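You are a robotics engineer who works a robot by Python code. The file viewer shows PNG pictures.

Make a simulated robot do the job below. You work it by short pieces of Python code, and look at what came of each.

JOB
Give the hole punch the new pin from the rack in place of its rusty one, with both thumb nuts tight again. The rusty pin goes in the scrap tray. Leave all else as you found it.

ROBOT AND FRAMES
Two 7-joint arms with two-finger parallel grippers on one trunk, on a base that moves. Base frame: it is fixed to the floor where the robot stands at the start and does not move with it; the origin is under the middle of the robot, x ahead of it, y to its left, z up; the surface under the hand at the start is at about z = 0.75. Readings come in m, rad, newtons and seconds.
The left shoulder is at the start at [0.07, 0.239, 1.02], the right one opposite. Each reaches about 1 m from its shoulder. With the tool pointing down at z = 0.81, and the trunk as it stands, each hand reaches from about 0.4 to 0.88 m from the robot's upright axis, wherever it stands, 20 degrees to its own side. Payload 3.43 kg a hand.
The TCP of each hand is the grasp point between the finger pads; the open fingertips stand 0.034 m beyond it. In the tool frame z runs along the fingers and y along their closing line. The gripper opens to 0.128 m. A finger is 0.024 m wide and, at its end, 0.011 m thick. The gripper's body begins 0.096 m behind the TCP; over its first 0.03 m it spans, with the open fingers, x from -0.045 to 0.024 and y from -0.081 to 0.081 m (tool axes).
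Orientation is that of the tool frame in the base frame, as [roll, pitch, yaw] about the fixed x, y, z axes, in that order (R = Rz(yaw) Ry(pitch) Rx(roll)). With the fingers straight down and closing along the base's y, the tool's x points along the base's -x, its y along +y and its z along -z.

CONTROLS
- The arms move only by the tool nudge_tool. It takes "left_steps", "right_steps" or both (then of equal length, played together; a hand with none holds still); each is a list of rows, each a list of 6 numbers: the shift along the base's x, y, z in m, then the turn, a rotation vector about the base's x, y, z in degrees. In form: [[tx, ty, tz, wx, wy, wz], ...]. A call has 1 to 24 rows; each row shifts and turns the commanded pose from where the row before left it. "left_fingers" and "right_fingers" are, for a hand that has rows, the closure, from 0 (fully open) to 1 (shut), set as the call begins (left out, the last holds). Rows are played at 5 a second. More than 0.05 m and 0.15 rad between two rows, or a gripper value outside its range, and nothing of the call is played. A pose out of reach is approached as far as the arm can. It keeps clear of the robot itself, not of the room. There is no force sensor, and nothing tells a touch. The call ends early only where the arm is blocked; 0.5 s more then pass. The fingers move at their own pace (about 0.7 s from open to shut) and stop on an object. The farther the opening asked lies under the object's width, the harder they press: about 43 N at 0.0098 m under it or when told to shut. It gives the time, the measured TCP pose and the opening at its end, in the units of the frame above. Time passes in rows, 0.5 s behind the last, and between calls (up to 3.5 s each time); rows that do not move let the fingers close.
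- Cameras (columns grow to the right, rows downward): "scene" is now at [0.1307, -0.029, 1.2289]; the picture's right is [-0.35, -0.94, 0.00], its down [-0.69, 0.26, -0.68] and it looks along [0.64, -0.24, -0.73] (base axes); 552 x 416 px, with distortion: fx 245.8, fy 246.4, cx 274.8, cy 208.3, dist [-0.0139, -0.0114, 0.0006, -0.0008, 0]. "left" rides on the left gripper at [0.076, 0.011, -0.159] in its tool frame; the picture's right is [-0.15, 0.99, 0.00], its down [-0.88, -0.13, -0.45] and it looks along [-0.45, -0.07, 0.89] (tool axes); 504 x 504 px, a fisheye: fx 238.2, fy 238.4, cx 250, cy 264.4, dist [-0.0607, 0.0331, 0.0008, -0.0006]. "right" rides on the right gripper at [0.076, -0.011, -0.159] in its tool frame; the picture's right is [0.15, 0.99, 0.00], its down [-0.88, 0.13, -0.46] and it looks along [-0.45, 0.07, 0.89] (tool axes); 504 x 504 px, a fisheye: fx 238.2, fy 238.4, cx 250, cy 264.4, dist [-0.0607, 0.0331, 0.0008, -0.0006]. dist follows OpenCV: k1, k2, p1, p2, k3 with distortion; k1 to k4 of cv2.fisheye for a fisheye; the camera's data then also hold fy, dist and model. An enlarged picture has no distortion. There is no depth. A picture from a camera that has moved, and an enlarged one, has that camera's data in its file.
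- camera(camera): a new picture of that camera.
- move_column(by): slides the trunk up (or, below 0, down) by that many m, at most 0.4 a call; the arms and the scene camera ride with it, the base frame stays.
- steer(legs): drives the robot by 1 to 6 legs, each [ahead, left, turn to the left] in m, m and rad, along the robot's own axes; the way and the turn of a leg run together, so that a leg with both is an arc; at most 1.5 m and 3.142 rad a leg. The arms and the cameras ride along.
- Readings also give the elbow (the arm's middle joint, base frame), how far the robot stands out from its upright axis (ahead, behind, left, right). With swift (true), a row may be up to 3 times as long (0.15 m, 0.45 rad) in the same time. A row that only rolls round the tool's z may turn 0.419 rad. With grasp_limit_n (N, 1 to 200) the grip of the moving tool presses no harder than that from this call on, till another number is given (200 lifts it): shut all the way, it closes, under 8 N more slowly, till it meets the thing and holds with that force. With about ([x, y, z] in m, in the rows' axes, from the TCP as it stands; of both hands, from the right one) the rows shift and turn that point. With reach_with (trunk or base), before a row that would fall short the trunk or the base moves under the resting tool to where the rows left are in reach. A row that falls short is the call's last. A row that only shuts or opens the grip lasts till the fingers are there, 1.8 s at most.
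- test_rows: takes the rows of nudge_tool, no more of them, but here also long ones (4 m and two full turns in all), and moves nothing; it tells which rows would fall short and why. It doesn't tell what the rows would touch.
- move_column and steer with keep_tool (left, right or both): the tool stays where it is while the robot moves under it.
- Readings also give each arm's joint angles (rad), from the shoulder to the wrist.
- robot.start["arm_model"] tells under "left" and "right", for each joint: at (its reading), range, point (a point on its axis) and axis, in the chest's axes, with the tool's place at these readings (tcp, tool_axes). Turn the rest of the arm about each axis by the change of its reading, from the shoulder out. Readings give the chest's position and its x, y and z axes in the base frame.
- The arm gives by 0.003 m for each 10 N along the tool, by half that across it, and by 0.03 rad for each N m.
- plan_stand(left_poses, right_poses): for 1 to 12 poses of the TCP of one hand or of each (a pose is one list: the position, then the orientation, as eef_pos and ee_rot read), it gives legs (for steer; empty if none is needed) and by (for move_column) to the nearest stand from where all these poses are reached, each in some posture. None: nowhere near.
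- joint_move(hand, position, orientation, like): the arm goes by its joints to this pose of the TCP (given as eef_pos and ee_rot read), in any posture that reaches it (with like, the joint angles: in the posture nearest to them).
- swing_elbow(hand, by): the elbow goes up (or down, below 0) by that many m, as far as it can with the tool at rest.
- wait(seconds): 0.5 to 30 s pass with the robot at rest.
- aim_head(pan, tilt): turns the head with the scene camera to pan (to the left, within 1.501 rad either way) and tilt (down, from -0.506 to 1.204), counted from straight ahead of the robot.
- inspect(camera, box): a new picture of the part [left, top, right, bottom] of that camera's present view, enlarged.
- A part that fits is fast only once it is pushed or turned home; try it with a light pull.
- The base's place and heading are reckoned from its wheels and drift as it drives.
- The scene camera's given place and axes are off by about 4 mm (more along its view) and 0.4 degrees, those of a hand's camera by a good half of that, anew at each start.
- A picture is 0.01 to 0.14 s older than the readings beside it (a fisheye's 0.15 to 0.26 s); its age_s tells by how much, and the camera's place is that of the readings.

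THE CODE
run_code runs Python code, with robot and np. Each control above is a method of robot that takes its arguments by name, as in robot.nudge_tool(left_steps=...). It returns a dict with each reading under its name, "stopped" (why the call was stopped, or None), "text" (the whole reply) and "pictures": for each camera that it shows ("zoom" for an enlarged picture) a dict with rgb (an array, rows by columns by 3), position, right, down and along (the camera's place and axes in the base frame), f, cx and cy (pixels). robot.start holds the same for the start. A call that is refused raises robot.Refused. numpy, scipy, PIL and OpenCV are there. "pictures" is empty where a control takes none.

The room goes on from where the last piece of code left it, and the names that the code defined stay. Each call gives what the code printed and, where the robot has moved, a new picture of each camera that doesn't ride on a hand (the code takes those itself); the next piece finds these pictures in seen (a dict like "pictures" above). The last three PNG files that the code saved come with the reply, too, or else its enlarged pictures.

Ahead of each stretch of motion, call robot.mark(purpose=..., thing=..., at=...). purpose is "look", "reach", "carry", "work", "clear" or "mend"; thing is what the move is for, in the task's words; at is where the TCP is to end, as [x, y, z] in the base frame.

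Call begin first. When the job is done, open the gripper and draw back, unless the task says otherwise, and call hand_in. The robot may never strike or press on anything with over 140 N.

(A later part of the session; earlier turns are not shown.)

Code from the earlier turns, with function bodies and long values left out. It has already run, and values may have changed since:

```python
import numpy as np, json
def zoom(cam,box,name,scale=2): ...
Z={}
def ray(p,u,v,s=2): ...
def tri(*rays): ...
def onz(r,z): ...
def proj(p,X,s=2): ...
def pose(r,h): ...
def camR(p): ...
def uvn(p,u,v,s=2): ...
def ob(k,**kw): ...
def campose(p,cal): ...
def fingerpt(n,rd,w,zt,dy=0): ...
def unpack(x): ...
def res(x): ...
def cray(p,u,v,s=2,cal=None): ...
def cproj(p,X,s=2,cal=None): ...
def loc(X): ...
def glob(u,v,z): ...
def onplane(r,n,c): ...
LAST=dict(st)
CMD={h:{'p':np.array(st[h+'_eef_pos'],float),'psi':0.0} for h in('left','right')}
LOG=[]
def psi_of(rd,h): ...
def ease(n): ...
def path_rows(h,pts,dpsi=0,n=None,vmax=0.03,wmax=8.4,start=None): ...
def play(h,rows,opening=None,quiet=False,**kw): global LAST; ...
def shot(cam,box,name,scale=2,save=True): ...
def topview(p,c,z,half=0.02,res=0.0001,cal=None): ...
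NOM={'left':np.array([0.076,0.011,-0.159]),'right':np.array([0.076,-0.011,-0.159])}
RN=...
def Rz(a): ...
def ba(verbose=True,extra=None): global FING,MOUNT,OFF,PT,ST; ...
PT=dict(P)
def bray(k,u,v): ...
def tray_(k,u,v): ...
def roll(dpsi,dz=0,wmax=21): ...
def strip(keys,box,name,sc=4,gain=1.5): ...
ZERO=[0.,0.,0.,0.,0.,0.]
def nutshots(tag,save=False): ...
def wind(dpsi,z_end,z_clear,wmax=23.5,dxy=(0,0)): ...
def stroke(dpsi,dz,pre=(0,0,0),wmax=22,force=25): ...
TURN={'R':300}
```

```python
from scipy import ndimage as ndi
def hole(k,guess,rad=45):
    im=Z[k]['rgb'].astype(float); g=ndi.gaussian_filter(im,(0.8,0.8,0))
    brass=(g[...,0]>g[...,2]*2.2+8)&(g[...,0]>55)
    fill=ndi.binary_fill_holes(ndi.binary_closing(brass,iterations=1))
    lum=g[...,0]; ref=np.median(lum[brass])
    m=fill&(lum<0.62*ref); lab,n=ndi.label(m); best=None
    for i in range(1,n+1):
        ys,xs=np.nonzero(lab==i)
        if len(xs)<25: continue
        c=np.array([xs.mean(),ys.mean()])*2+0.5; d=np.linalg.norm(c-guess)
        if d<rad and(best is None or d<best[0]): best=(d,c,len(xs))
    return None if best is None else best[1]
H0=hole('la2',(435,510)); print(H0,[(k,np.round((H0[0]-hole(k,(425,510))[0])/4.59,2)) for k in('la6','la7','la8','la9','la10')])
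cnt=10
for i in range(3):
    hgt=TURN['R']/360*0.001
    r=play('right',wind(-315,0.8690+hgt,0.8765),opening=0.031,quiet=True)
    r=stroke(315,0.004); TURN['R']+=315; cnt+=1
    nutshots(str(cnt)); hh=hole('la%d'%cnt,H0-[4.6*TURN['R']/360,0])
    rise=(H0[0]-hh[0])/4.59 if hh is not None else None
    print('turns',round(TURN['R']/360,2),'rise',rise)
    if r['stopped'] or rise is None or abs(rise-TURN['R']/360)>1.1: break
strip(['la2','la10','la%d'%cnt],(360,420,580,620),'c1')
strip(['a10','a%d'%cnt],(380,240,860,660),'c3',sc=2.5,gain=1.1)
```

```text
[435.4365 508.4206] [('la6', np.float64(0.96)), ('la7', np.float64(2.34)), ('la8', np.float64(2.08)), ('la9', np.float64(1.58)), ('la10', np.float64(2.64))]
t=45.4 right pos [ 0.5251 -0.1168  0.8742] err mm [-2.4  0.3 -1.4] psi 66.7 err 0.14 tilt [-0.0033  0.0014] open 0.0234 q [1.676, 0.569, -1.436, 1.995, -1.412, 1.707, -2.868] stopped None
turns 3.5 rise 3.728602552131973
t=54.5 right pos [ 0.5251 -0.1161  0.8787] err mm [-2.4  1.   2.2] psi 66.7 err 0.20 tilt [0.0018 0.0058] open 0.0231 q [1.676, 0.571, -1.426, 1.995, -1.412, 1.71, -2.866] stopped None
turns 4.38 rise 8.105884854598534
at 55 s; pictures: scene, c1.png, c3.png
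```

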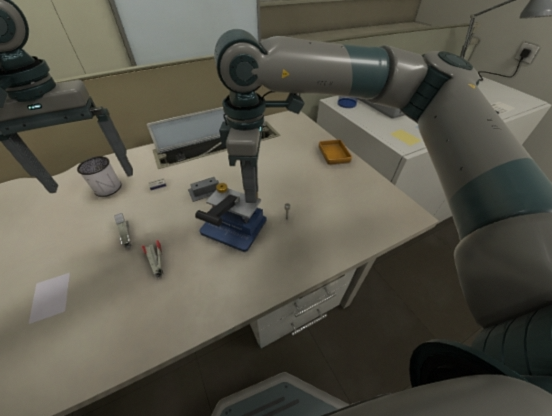

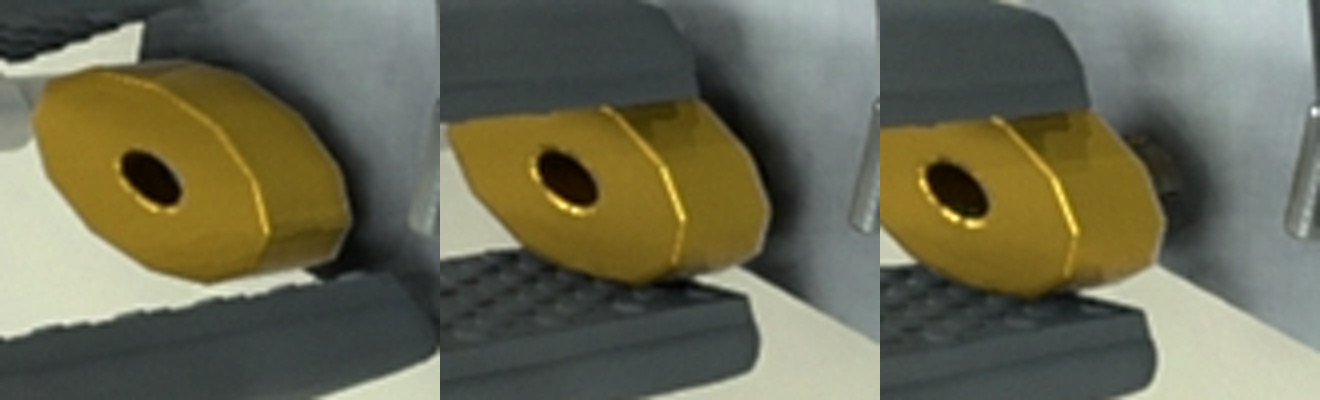

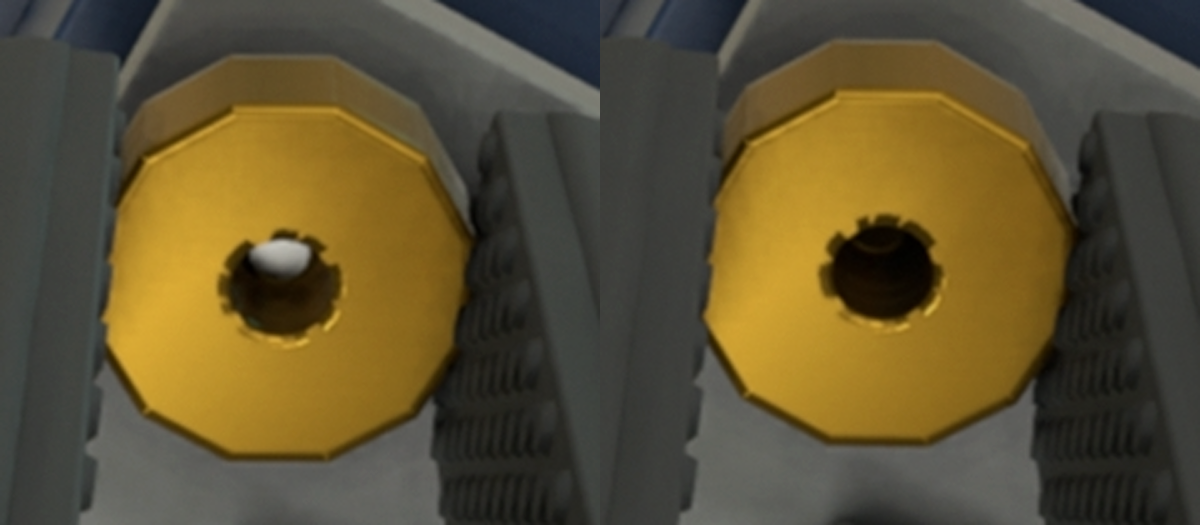

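```python
def smooth_path(p0,pts,it=3):
    Q=np.array([p0]+[np.array(q,float) for q in pts])
    for _ in range(it):
        if len(Q)<3: break
        N=[Q[0]]
        for i in range(len(Q)-1):
            a,b=Q[i],Q[i+1]
            if i>0: N.append(0.75*a+0.25*b)
            if i<len(Q)-2: N.append(0.25*a+0.75*b)
        N.append(Q[-1]); Q=np.array(N)
    return Q
def flow(h,pts,dpsi=0,vmax=0.03,n=None,turn=(0.,1.),wmax=8.45,start=None):
    """smooth path with a bell-shaped speed; the turn is spread over the share 'turn' of the rows"""
    Q=smooth_path(CMD[h]['p'] if start is None else start,pts); L=np.r_[0,np.cumsum(np.linalg.norm(np.diff(Q,axis=0),axis=1))]
    def prof(n): w_=np.sin(np.pi*(np.arange(n)+0.5)/n)**1.0; return w_/w_.sum()
    def tprof(n):
        a=int(round(turn[0]*n)); b=max(a+1,int(round(turn[1]*n))); w_=np.zeros(n); m=b-a
        e=np.ones(m)
        if m>=4: e[0]=e[-1]=0.55
        w_[a:b]=e/e.sum(); return w_
    if n is None:
        n=2
        while prof(n).max()*L[-1]>vmax or tprof(n).max()*abs(dpsi)>wmax: n+=1
    s=np.r_[0,np.cumsum(prof(n))]*L[-1]; W=np.array([np.interp(s,L,Q[:,i]) for i in range(3)]).T; tp=tprof(n)
    return [list(map(float,W[i+1]-W[i]))+[0.,0.,float(tp[i]*dpsi)] for i in range(n)]
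c=CMD['right']['p'].copy(); GRIP_R_CMD=c.copy(); print(c)
PARK_R=np.array([0.592,-0.205,0.791])
rows=flow('right',[c+[0,0,0.03],[0.575,-0.18,0.905],[PARK_R[0],PARK_R[1],0.86],PARK_R+[0,0,0.012]],vmax=0.028)
print(len(rows),np.round(c+np.cumsum(np.array(rows)[:,:3],0),4)); print(robot.test_rows(right_steps=rows)['text'])
robot.mark(purpose='carry',thing='right thumb nut',at=PARK_R.tolist())
r=play('right',rows)
shot('right',[200,205,290,295],'a13'); shot('scene',[205,150,315,233],'sa13'); shot('left',[20,190,110,280],'la13');
```

```text
[ 0.5275 -0.1171  0.8765]
12 [[ 0.5275 -0.1171  0.88  ]
 [ 0.5276 -0.1172  0.8902]
 [ 0.5331 -0.1245  0.9024]
 [ 0.5457 -0.1412  0.9057]
 [ 0.5605 -0.1608  0.9045]
 [ 0.5753 -0.1808  0.896 ]
 [ 0.5855 -0.1954  0.8769]
 [ 0.5905 -0.2029  0.854 ]
 [ 0.5919 -0.2048  0.833 ]
 [ 0.592  -0.205   0.8167]
 [ 0.592  -0.205   0.8065]
 [ 0.592  -0.205   0.803 ]]
right hand would fall short: row 6, 7, 8, 9, 11 (row 6: joint 6, 7 at its end (1 is at the shoulder); short by 0.019 m and 0.0 rad; another posture of the arm reaches the last pose; with reach_with the robot looks for a place from which the rows are in reach)
t=56.4 right pos [ 0.5619 -0.1653  0.9045] err mm [-30.1  39.7 101.5] psi 66.7 err -0.43 tilt [ 0.0052 -0.0045] open 0.0231 q [1.475, 0.572, -1.072, 1.885, -1.517, 2.025, -2.997] stopped None
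at 56 s; pictures: scene, a13.png, sa13.png, la13.png
```

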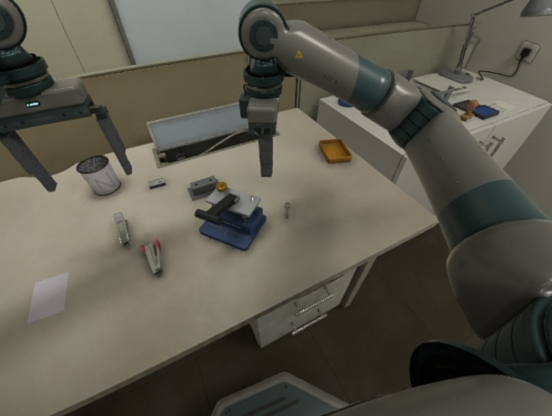

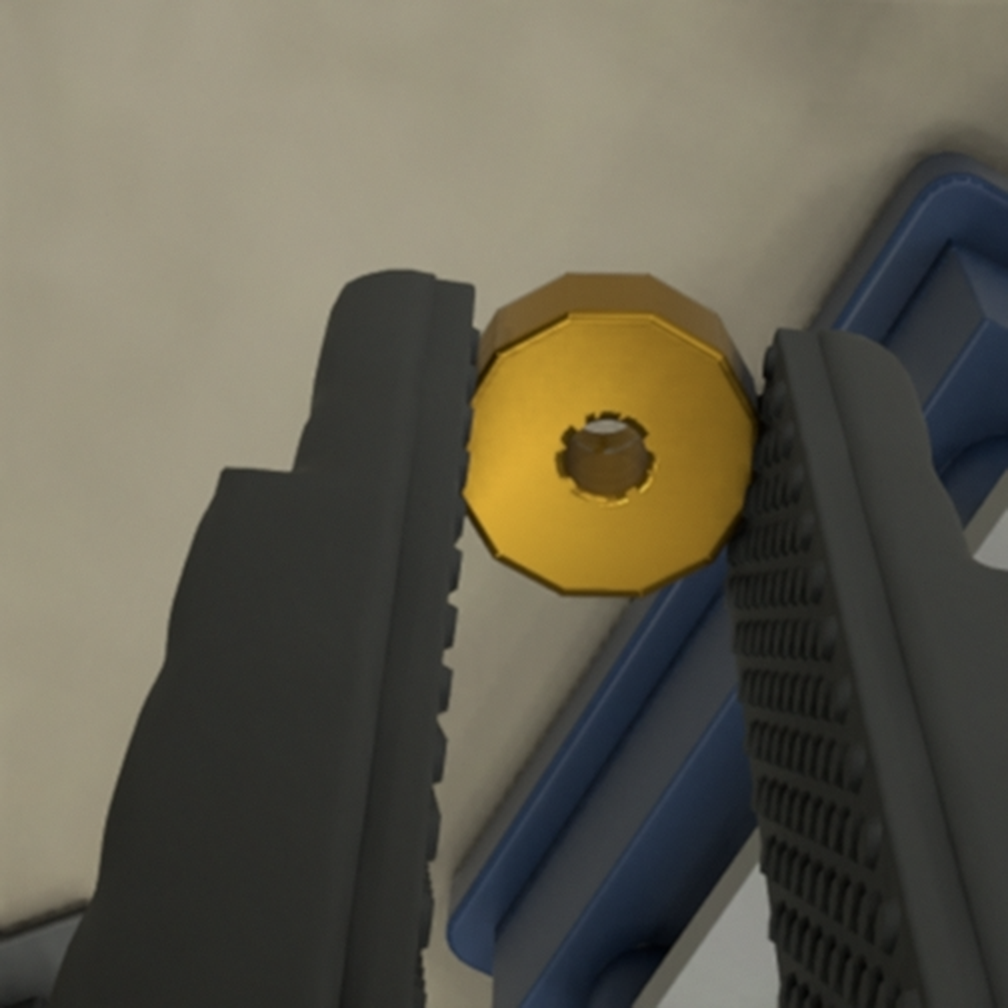

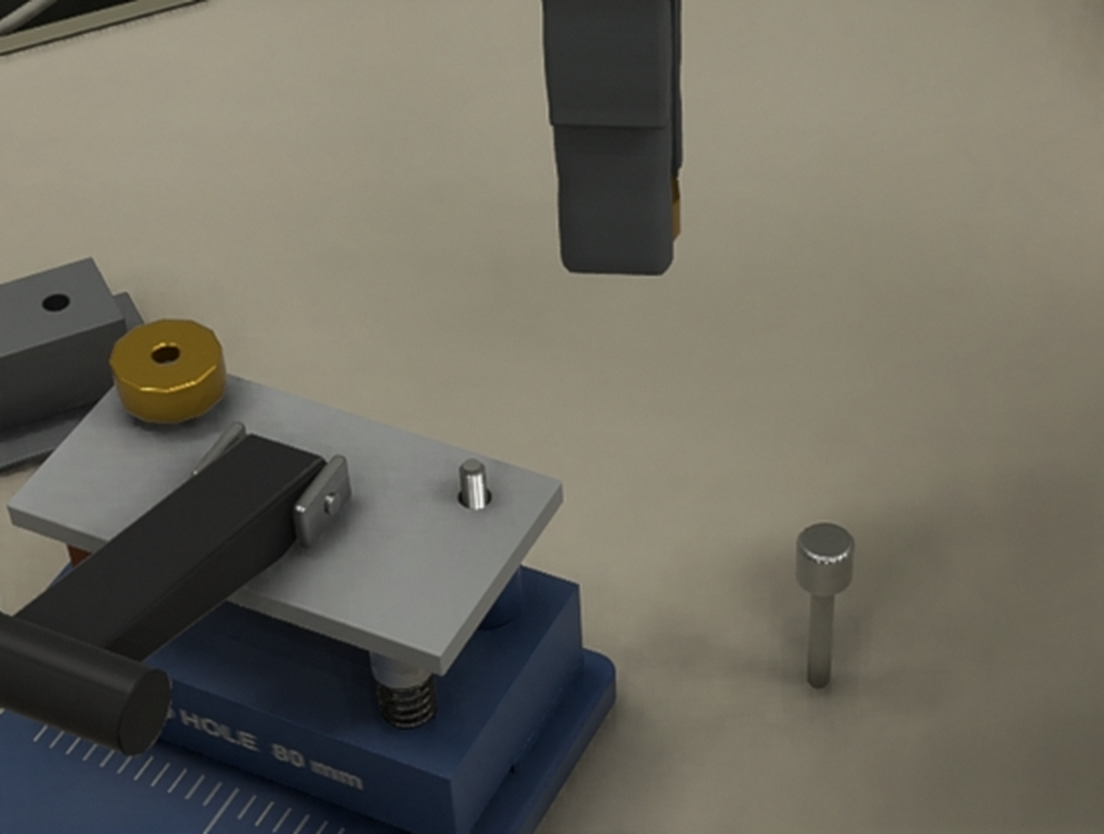

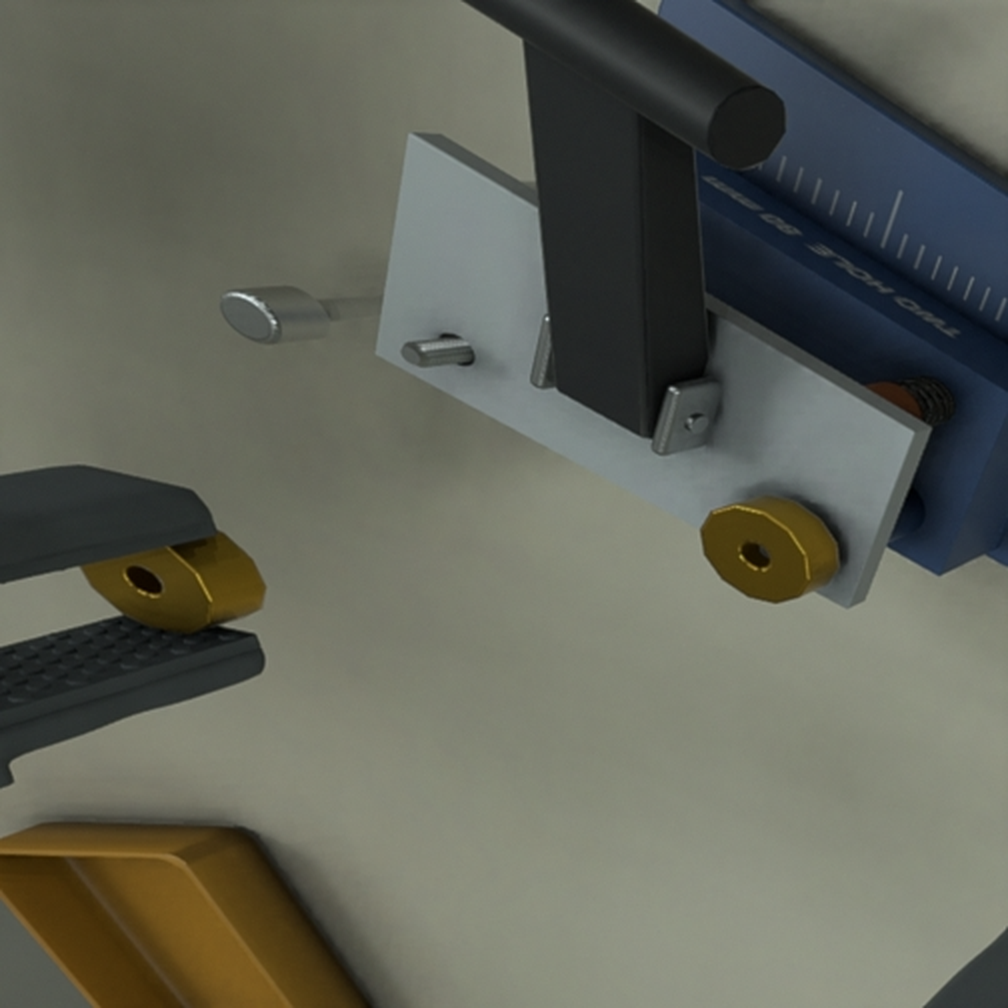

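```python
print(r['text'][:600])
E=np.array([np.array(l[3]['right_eef_pos'])-l[1] for l in LOG[:-1]]); print(E.mean(0),E.std(0))
def camtcp(k):
    p=Z[k]; h=p['cam']; R=camR(p)@RN[h].T; return np.array(p['position'])-R@NOM[h]
print(camtcp('a13'),r['right_eef_pos'],'|',camtcp('a12'),camtcp('a10'),camtcp('a9'),camtcp('a6'),camtcp('a2'))
CMD['right']['p']=(np.array(r['right_eef_pos'])+camtcp('a13'))/2
PARK_R=np.array([0.590,-0.205,0.7925])
rows=flow('right',[[0.585,-0.198,0.89],[PARK_R[0],PARK_R[1],0.85],PARK_R+[0,0,0.012]],dpsi=-45,vmax=0.024,turn=(0,0.8))
tx=robot.test_rows(right_steps=rows)['text']; print(len(rows),tx)
def go(h,rows,**kw):
    tx=robot.test_rows(**{h+'_steps':rows})['text']
    if 'every row' not in tx: raise RuntimeError(tx)
    return play(h,rows,**kw)
robot.mark(purpose='carry',thing='right thumb nut',at=PARK_R.tolist())
r=go('right',rows)
shot('right',[200,205,290,295],'a14'); shot('scene',[235,140,327,209],'sa14'); shot('left',[20,190,110,280],'la14'); print(camtcp('a14'))
```

```text
time: 56.4
left_eef_pos: [0.6108, 0.1836, 0.945]
left_ee_rot: [3.141, -0.002, -3.141]
left_opening: 0.1282
left_joint angles: [1.597, 0.565, -1.138, 1.676, 1.641, -2.012, 1.131]
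left_elbow: [0.4492, 0.4432, 1.0382]
right_eef_pos: [0.5619, -0.1653, 0.9045]
right_ee_rot: [-3.135, -0.002, -1.985]
right_opening: 0.0231
right_joint angles: [1.475, 0.572, -1.072, 1.885, -1.517, 2.025, -2.997]
right_elbow: [0.4458, -0.4491, 0.9929]
right hand out of reach, approached as far as the arm can: row 6 (row 6: joint 6, 7 at its end (1 is at the shoulder); short by 0.019 m and 0.0 rad)
right joints allow a t
[-0.003   0.0006  0.0005] [0.0005 0.0005 0.0018]
[ 0.5605 -0.1661  0.9046] [0.5619, -0.1653, 0.9045] | [ 0.5239 -0.1175  0.8778] [ 0.5244 -0.1161  0.8733] [ 0.5247 -0.1168  0.8724] [ 0.5244 -0.116   0.8709] [ 0.5239 -0.1158  0.8697]
9 every row is in reach
t=58.6 right pos [ 0.5893 -0.2049  0.8051] err mm [-0.7  0.1  0.6] psi 21.7 err -0.18 tilt [-0.0006  0.0015] open 0.0231 q [1.511, 0.712, -1.419, 1.857, -1.587, 1.688, -2.379] stopped None
[ 0.5883 -0.206   0.8048]
at 59 s; pictures: scene, a14.png, sa14.png, la14.png
```

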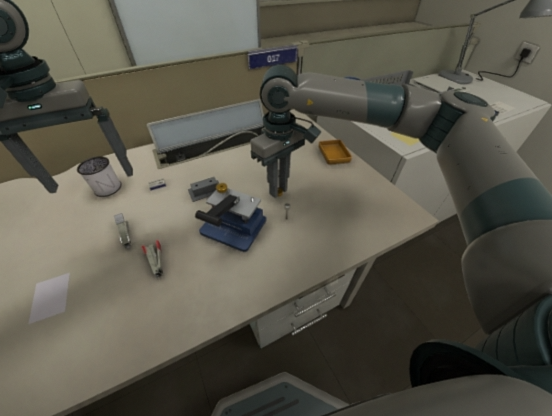

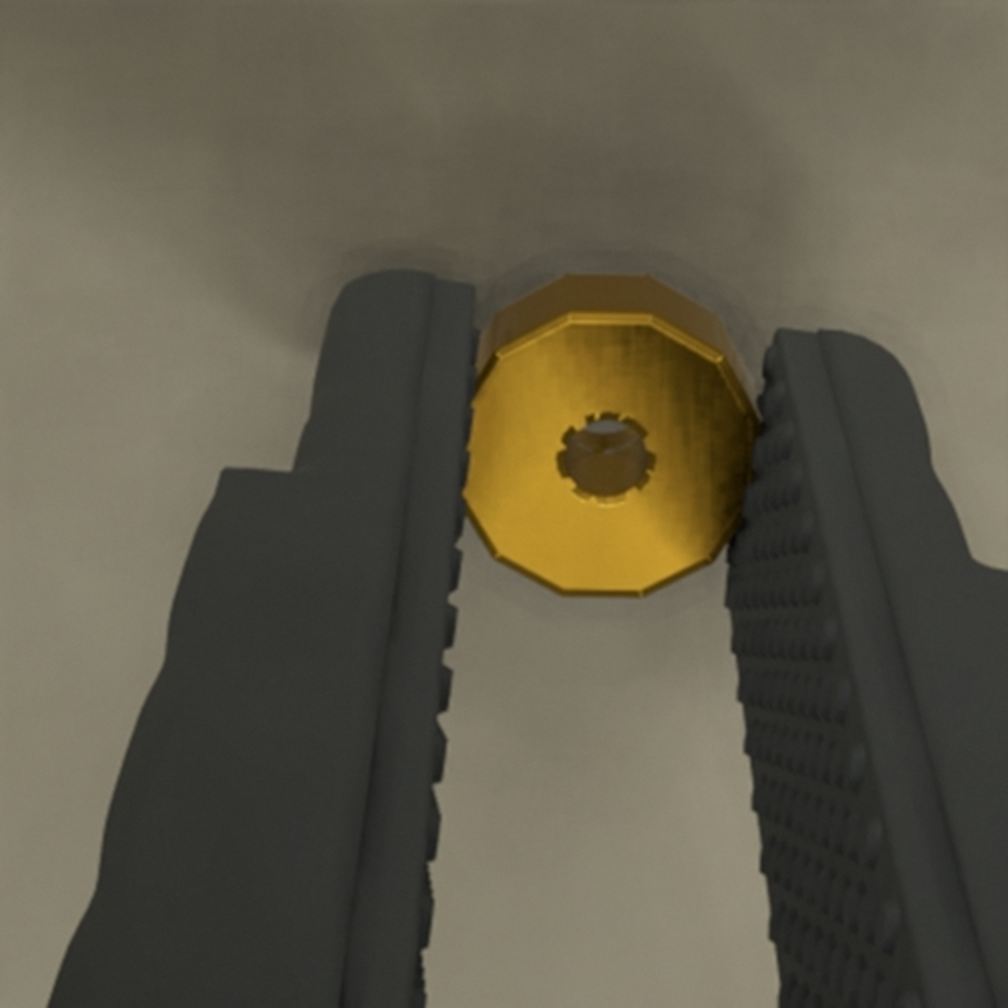

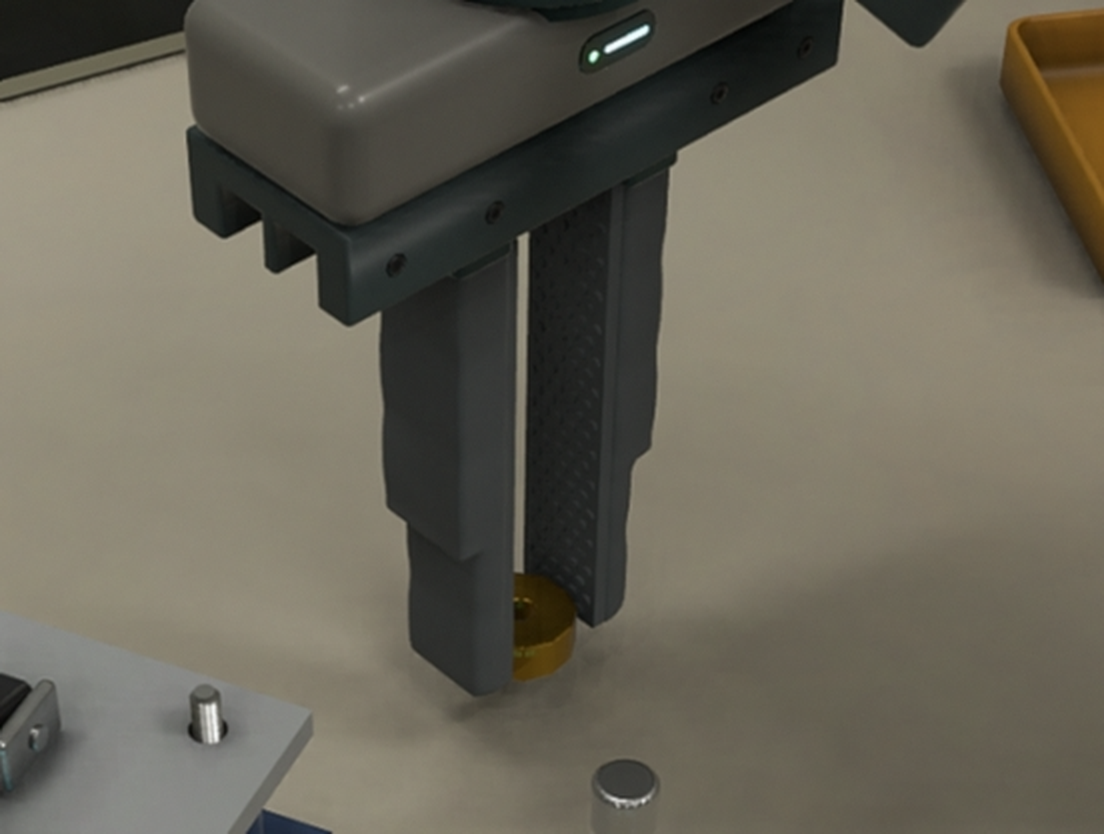

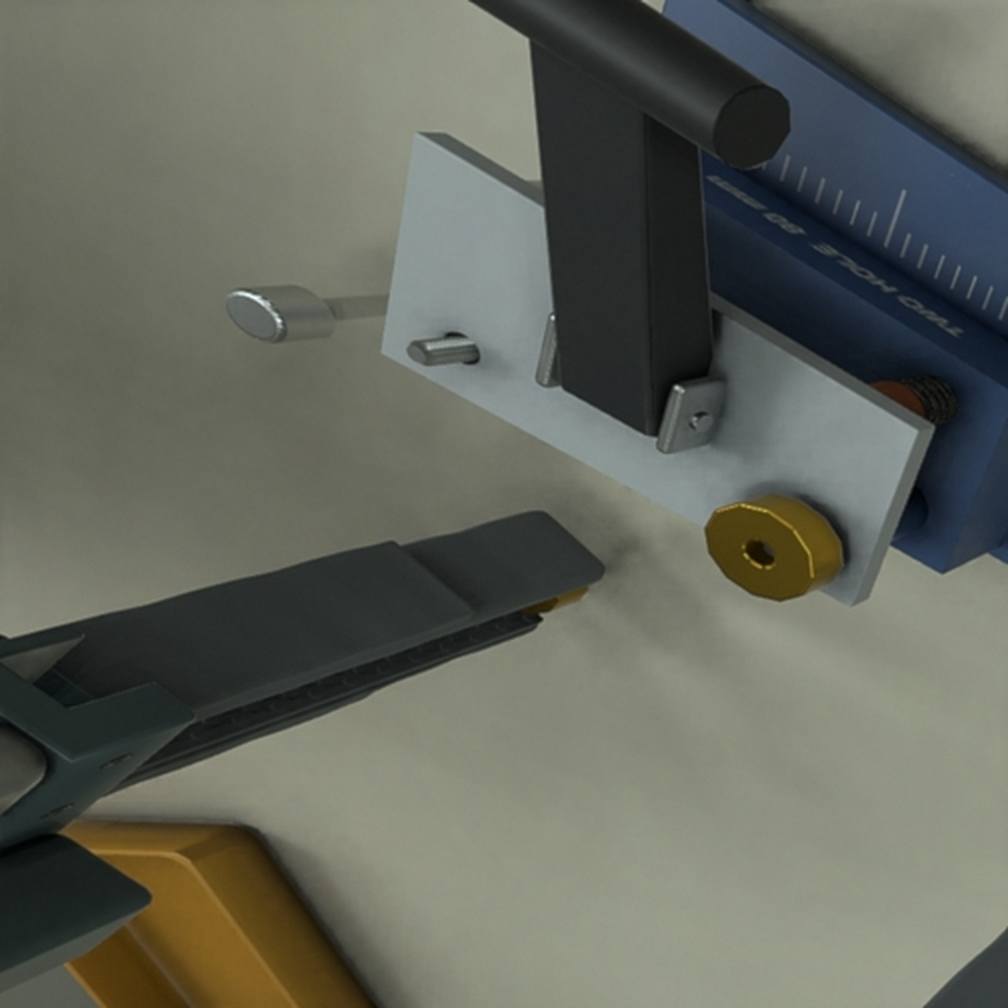

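```python
r=go('right',[[0,0,-0.006,0,0,0],[0,0,-0.0045,0,0,0],[0,0,-0.0025,0,0,0]])
PARK_R=CMD['right']['p'].copy(); PARK_R_PSI=CMD['right']['psi']
shot('right',[200,205,290,295],'a15',save=False)
NL=PT['nutL'].copy(); NR=PT['nutR'].copy()
tg=np.array([NL[0]+0.001,NL[1]+0.0002,0.900])
rows=[ZERO]+flow('right',[PARK_R+[0,0,0.08],[0.585,-0.13,0.915],tg],dpsi=-125,vmax=0.028,turn=(0.12,1))
print(len(rows),np.round(PARK_R+np.cumsum(np.array(rows)[:,:3],0),4)[::2])
robot.mark(purpose='reach',thing='left thumb nut',at=[float(tg[0]),float(tg[1]),0.869])
r=go('right',rows,opening=0.034)
shot('right',[205,190,295,280],'b1'); shot('scene',[195,155,305,238],'sb1'); shot('left',[20,190,110,280],'lb1'); print(camtcp('b1'))
ps=CMD['right']['psi']
for a0,a1 in((-287.3,27.7),(-242.3,72.7)):
    rows=[[0,0,-0.015,0,0,(a0-ps)/2]]*2+[[0,0,0,0,0,(a1-a0)/15]]*15+[[0,0,0.02,0,0,0]]
    print(a0,a1,robot.test_rows(right_steps=[list(map(float,q)) for q in rows])['text'])
```

```text
t=59.6 right pos [ 0.5902 -0.2049  0.7913] err mm [ 0.2  0.1 -0.2] psi 21.7 err -0.12 tilt [-0.0023  0.003 ] open 0.0231 q [1.492, 0.712, -1.426, 1.854, -1.606, 1.674, -2.382] stopped None
19 [[ 0.59   -0.205   0.7915]
 [ 0.59   -0.205   0.7984]
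 [ 0.59   -0.205   0.8182]
 [ 0.5898 -0.2025  0.8484]
 [ 0.5887 -0.1848  0.8804]
 [ 0.5865 -0.1515  0.9013]
 [ 0.5846 -0.1155  0.9092]
 [ 0.5833 -0.0854  0.9055]
 [ 0.5826 -0.066   0.9014]
 [ 0.5823 -0.0593  0.9   ]]
t=64.1 right pos [ 0.5826 -0.0596  0.8988] err mm [ 0.3 -0.3 -1.2] psi -103.3 err -0.32 tilt [-0.0056 -0.0038] open 0.0341 q [1.794, 0.401, -1.548, 1.719, -1.351, 1.649, -0.007] stopped None
[ 0.5836 -0.0587  0.8993]
-287.3 27.7 every row is in reach
-242.3 72.7 right hand would fall short: row 18 (row 18: joint 6, 7 at its end (1 is at the shoulder); short by 0.01 m and 0.035 rad; another posture of the arm reaches the last pose; with reach_with the robot looks for a place from which the rows are in reach)
at 64 s; pictures: scene, b1.png, sb1.png, lb1.png
```

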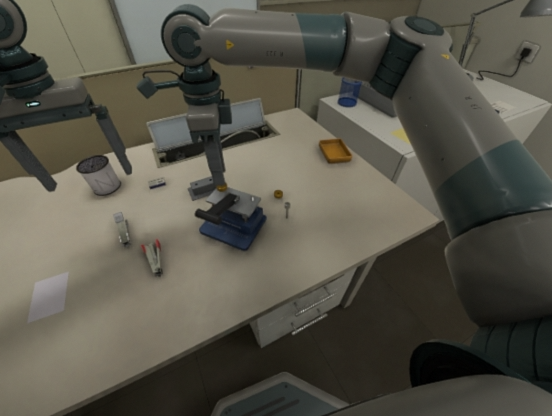

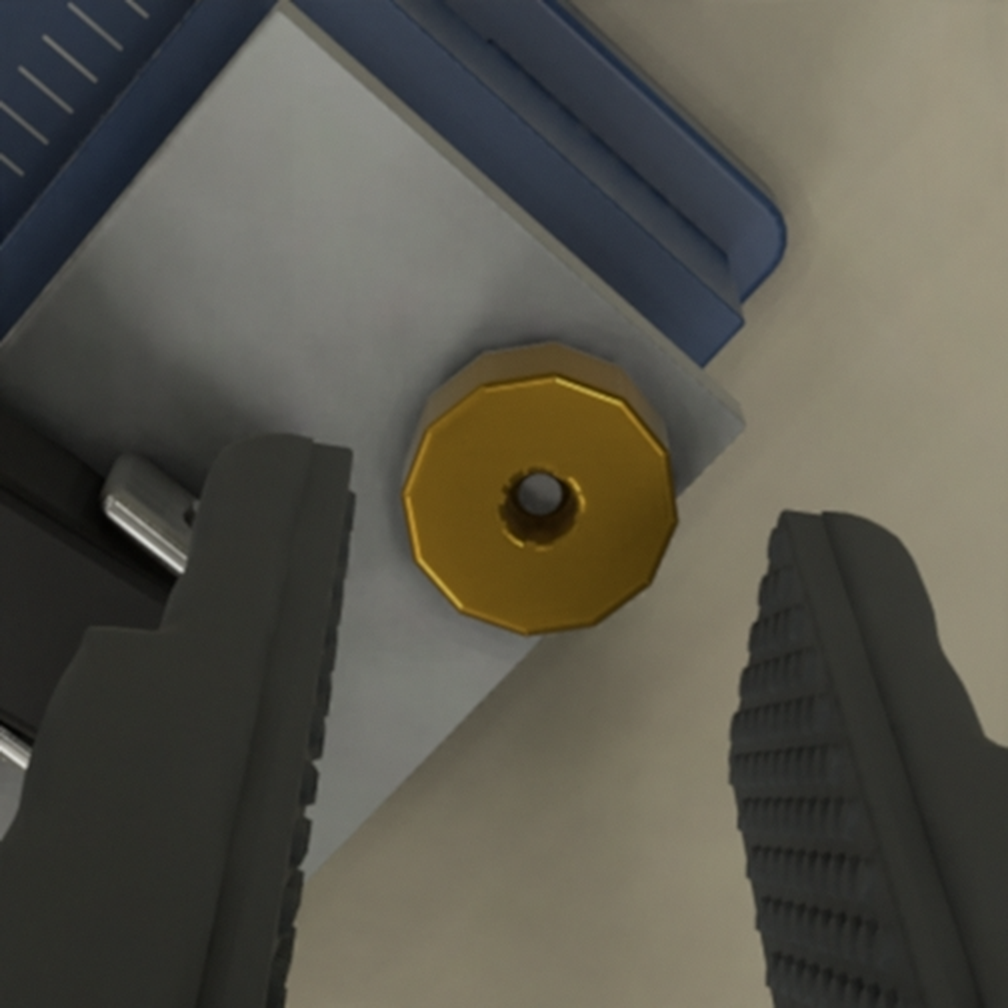

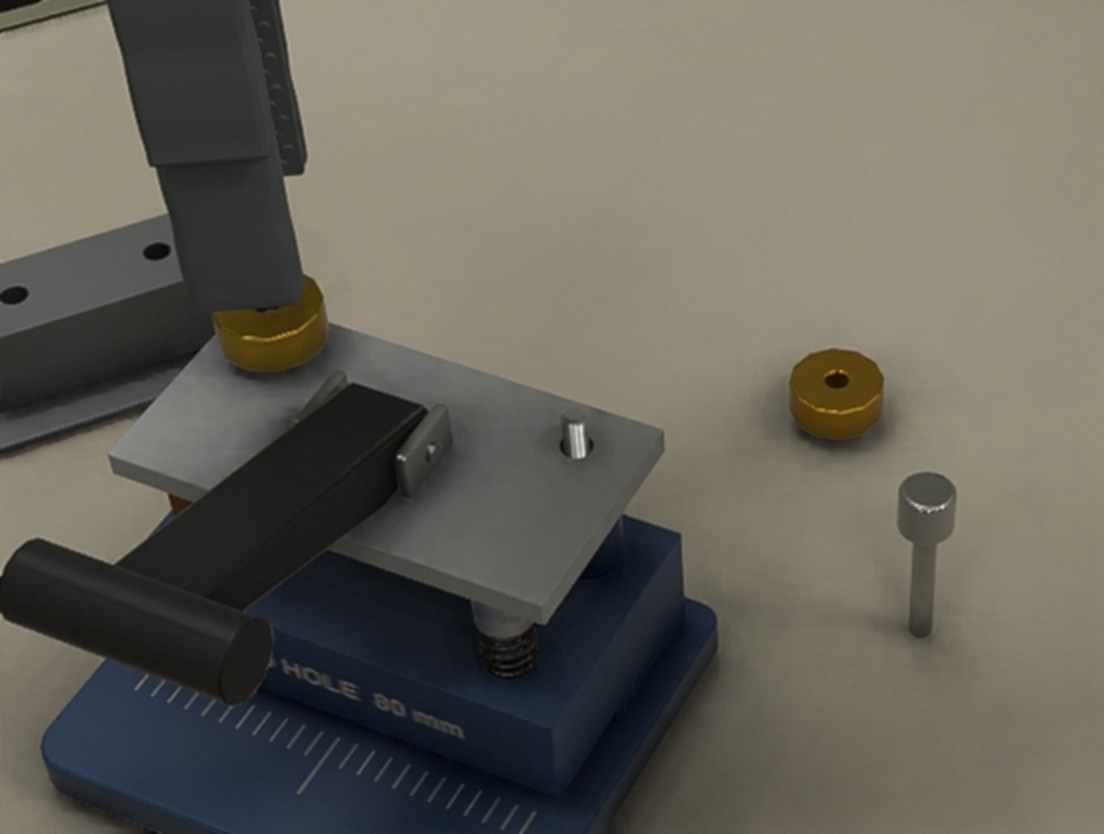

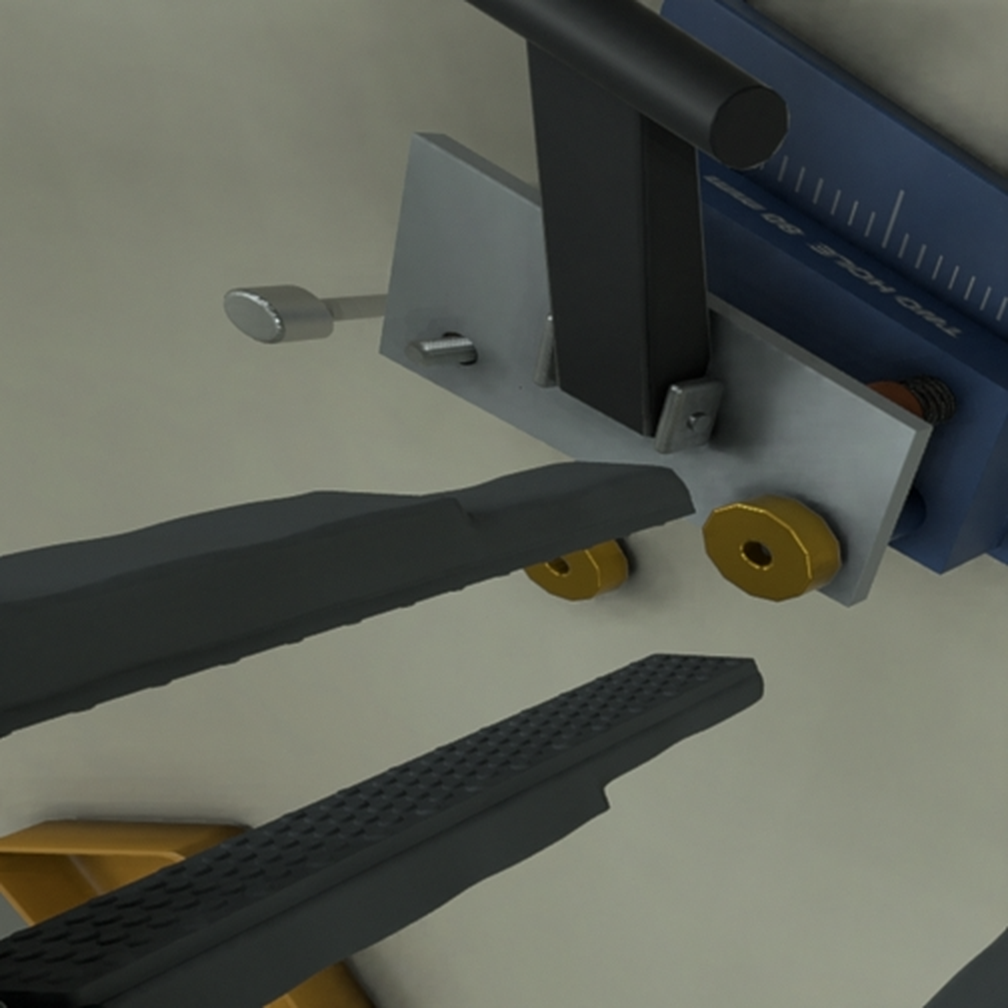

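```python
for k in Z:
    if Z[k]['rd']['time']<56 and not Z[k].get('shifted'):
        Z[k]['cmd']=dict(Z[k]['cmd']); Z[k]['cmd']['right']=(Z[k]['cmd']['right'][0]+[-0.0026,0.0005,0.001],Z[k]['cmd']['right'][1]); Z[k]['shifted']=True
ob('b1',nutL=(541,504),plFL=(281,14),plBL=(746,428),Fr_pm=(351,449),Fr_pp=(783,511))
ob('lb1',nutL=(755,553),plFR=(416,132),plBR=(380,352),plFL=(916,430),plBL=(849,606),mid0=(902,190),pinT=(250,315),studR=(417,351),parkR=(558,566,4),Fr_pp=(754,659,4),Fr_mp=(654,655,4))
ob('sb1',plFR=(541,610),plFL=(109,456),plBR=(664,432),pinT=(927,490),pinB=(920,628,3),blFR=(551,732),blFRb=(556,797),mid0=(299,794),studR=(574,416),parkR=(837,379))
ba(verbose=False)
for n in PT: print(n,PT[n])
t,R,op=ST[0][(LAST['time'],'right')]; print('tool',t,t-CMD['right']['p'],R[:2,2],'nutL rel tool',R.T@(PT['nutL']-t),PT['nutL']-t)
print(MOUNT['right'][0],FING)
```

```text
blFR [ 0.4762 -0.0925  0.7932]
blFRb [ 0.4765 -0.0918  0.768 ]
mid0 [ 0.5021 -0.0363  0.7636]
nutL [ 0.5812 -0.0591  0.8433]
nutR [ 0.5246 -0.1156  0.8431]
parkR [ 0.5892 -0.2054  0.7632]
pinB [ 0.508  -0.1969  0.7503]
pinT [ 0.5085 -0.197   0.8011]
plBL [ 0.6015 -0.0582  0.8279]
plBR [ 0.5227 -0.1365  0.8281]
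plFL [ 0.5606 -0.0159  0.828 ]
plFR [ 0.4812 -0.0945  0.8281]
studR [ 0.5248 -0.116   0.8384]
tickR [ 0.4719 -0.0811  0.7636]
tool [ 0.5817 -0.06    0.8999] [-0.0007 -0.0007 -0.0001] [-0.0064 -0.004 ] nutL rel tool [ 0.001  -0.0004  0.0567] [-0.0005  0.0009 -0.0567]
[ 0.0789 -0.0153 -0.1652] [0.0231 0.0342 0.001 ]
at 64 s; pictures: none, as the robot has not moved
```

```python
tg=np.array([0.5821,-0.0588,0.8696]); c=CMD['right']['p']; d=tg-c
dpsi=-242.3-CMD['right']['psi']
rest=dpsi+5+8.4*4+16*2
rows=[[0,0,0,0,0,-5],[0,0,0,0,0,-16]]+[[0,0,0,0,0,rest/3]]*3+[[0,0,0,0,0,-16]]+[[d[0]*f,d[1]*f,d[2]*g,0,0,a] for f,g,a in((.25,.1,-8.4),(.25,.2,-8.4),(.25,.22,-8.4),(.25,.2,-8.4),(0,.18,0),(0,.1,0))]
rows=[list(map(float,q)) for q in rows]; print(np.array(rows).sum(0),rest/3)
robot.mark(purpose='reach',thing='left thumb nut',at=tg.tolist())
r=go('right',rows,opening=0.0305)
shot('right',[200,205,290,295],'b2'); shot('scene',[180,160,272,229],'sb2'); shot('left',[30,190,120,280],'lb2'); print(camtcp('b2'))
```

```text
[  -0.0002    0.0005   -0.0304    0.        0.     -139.    ] -22.800000000000068
t=66.9 right pos [ 0.5809 -0.0586  0.8683] err mm [-1.2  0.2 -1.3] psi -242.3 err -0.27 tilt [-0.0032  0.0006] open 0.0308 q [1.904, 0.393, -1.784, 1.747, -1.283, 1.44, 2.396] stopped None
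[ 0.5815 -0.0597  0.8684]
at 67 s; pictures: scene, b2.png, sb2.png, lb2.png
```

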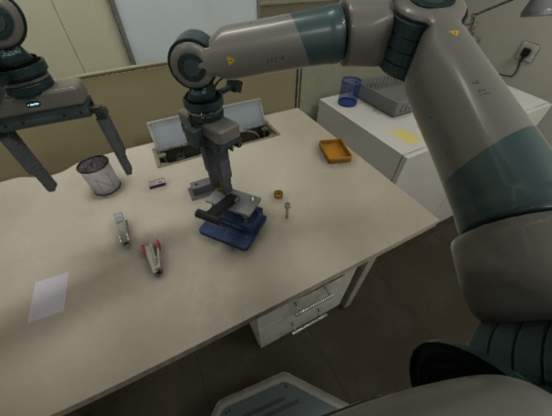

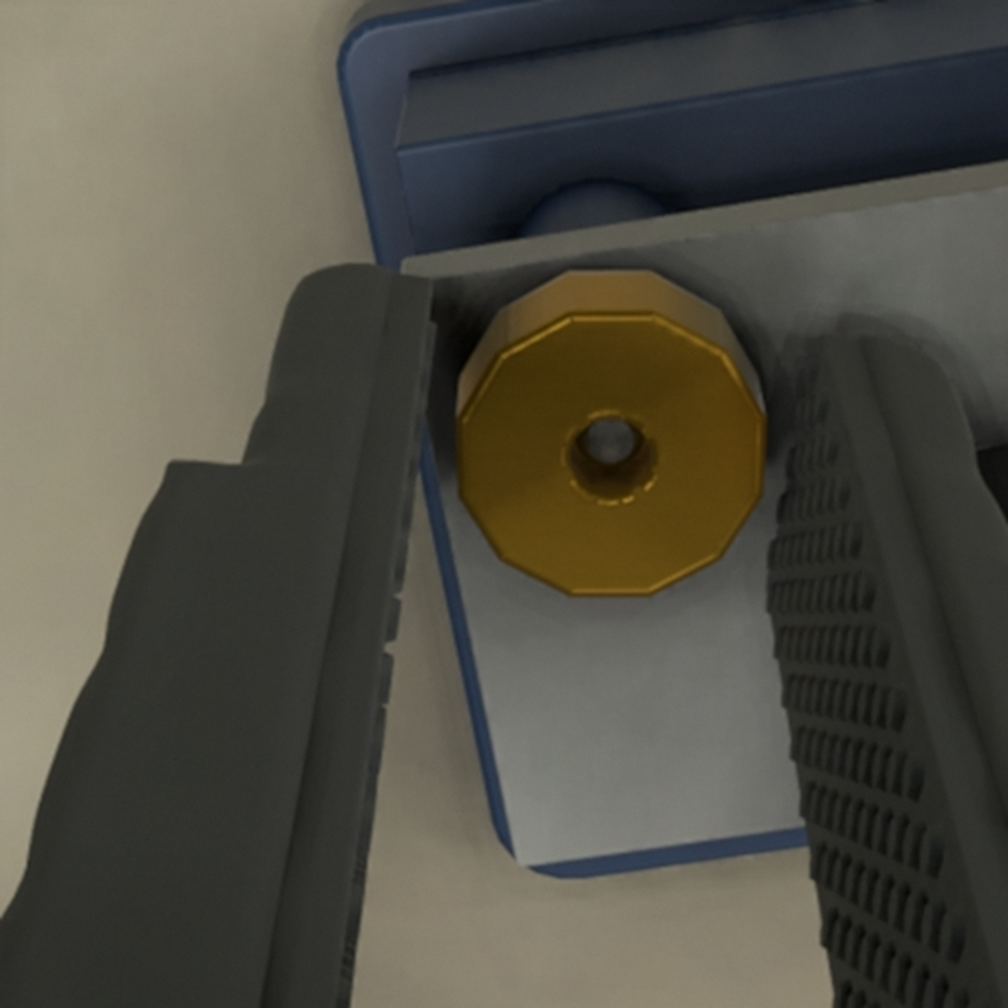

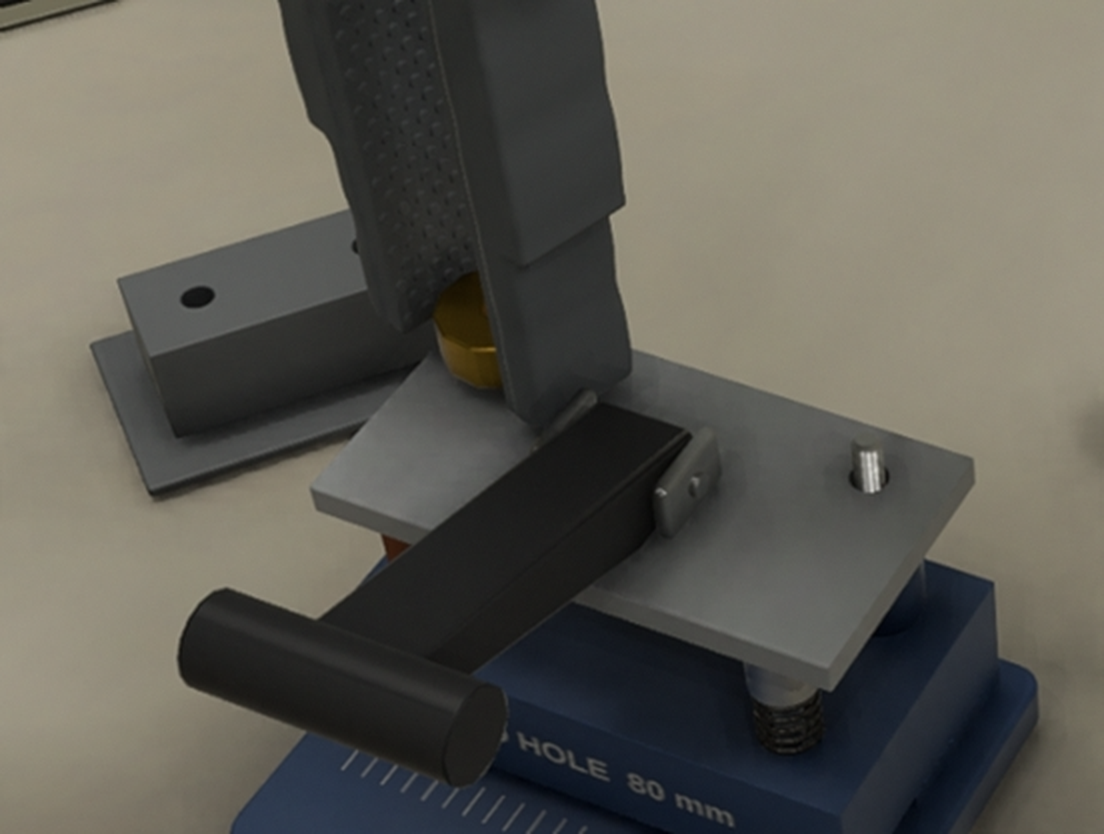

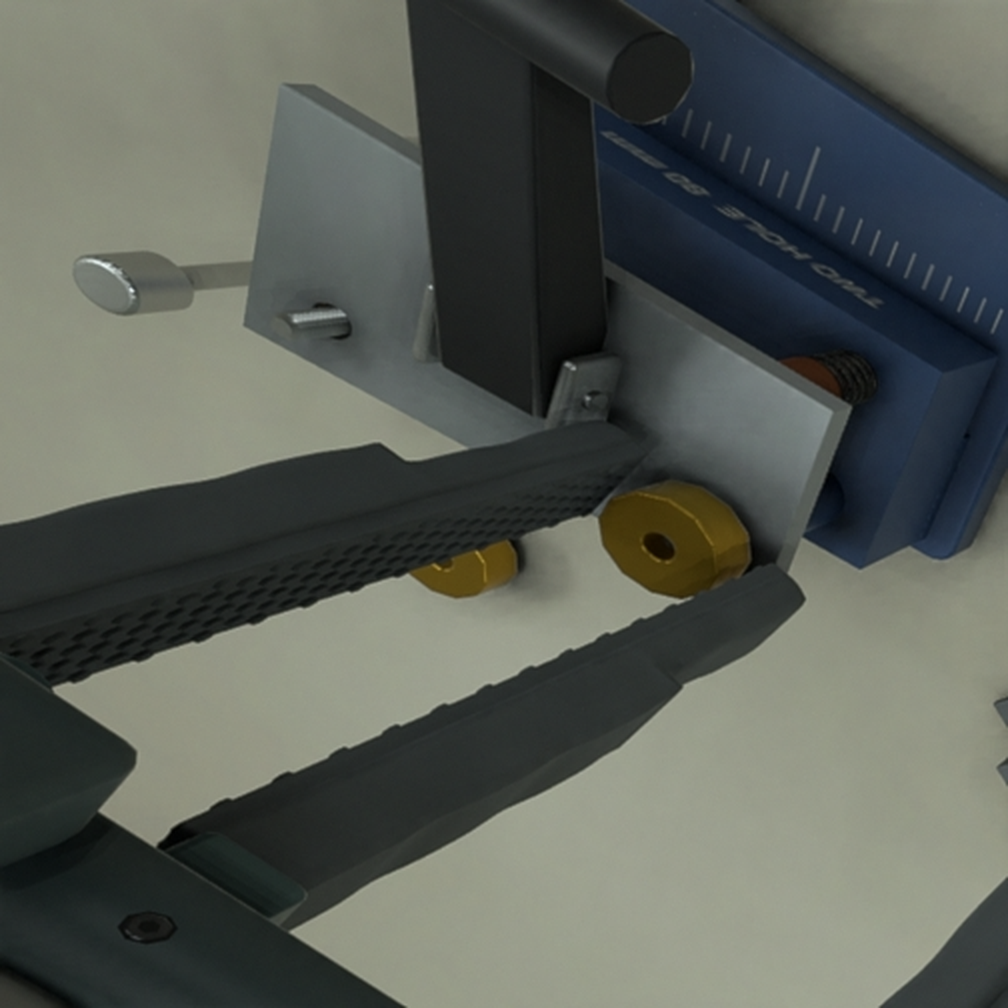

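```python
HL0=hole('lb2',(658,545)); X_=PT['nutL']; dHL=cproj(Z['lb2'],X_+[0,0,0.001])-cproj(Z['lb2'],X_); print(HL0,dHL)
def nutshotsL(tag,save=False):
    shot('right',[200,205,290,295],'b'+tag,save=save); shot('scene',[180,160,272,229],'sb'+tag,save=save); shot('left',[30,190,120,280],'lb'+tag,save=save)
def riseL(k,turns):
    hh=hole(k,HL0+dHL*turns,rad=50); return None if hh is None else float((hh-HL0)@dHL/(dHL@dHL))
c=CMD['right']['p']
robot.mark(purpose='work',thing='left thumb nut',at=[float(c[0]),float(c[1]),0.877])
r=stroke(300,0.002,pre=(0.0003,-0.0005,0)); TURN['L']=300; cnt=3
nutshotsL('3'); print('rise',riseL('lb3',0.83))
strip(['lb2','lb3'],(560,440,800,640),'c1')
strip(['b2','b3'],(380,240,860,660),'c3',sc=2.5,gain=1.1)
strip(['sb2','sb3'],(300,250,1100,830),'c2',sc=1.5,gain=1.1)
```

```text
[659.0147 545.6765] [-3.6473  1.3342]
t=71.4 right pos [ 0.5829 -0.0597  0.8689] err mm [ 0.5 -0.4 -2.7] psi 57.7 err -0.37 tilt [0.0006 0.002 ] open 0.0232 q [1.656, 0.405, -1.443, 1.751, -1.468, 1.712, -2.786] stopped None
rise None
at 71 s; pictures: scene, c1.png, c3.png, c2.png
```

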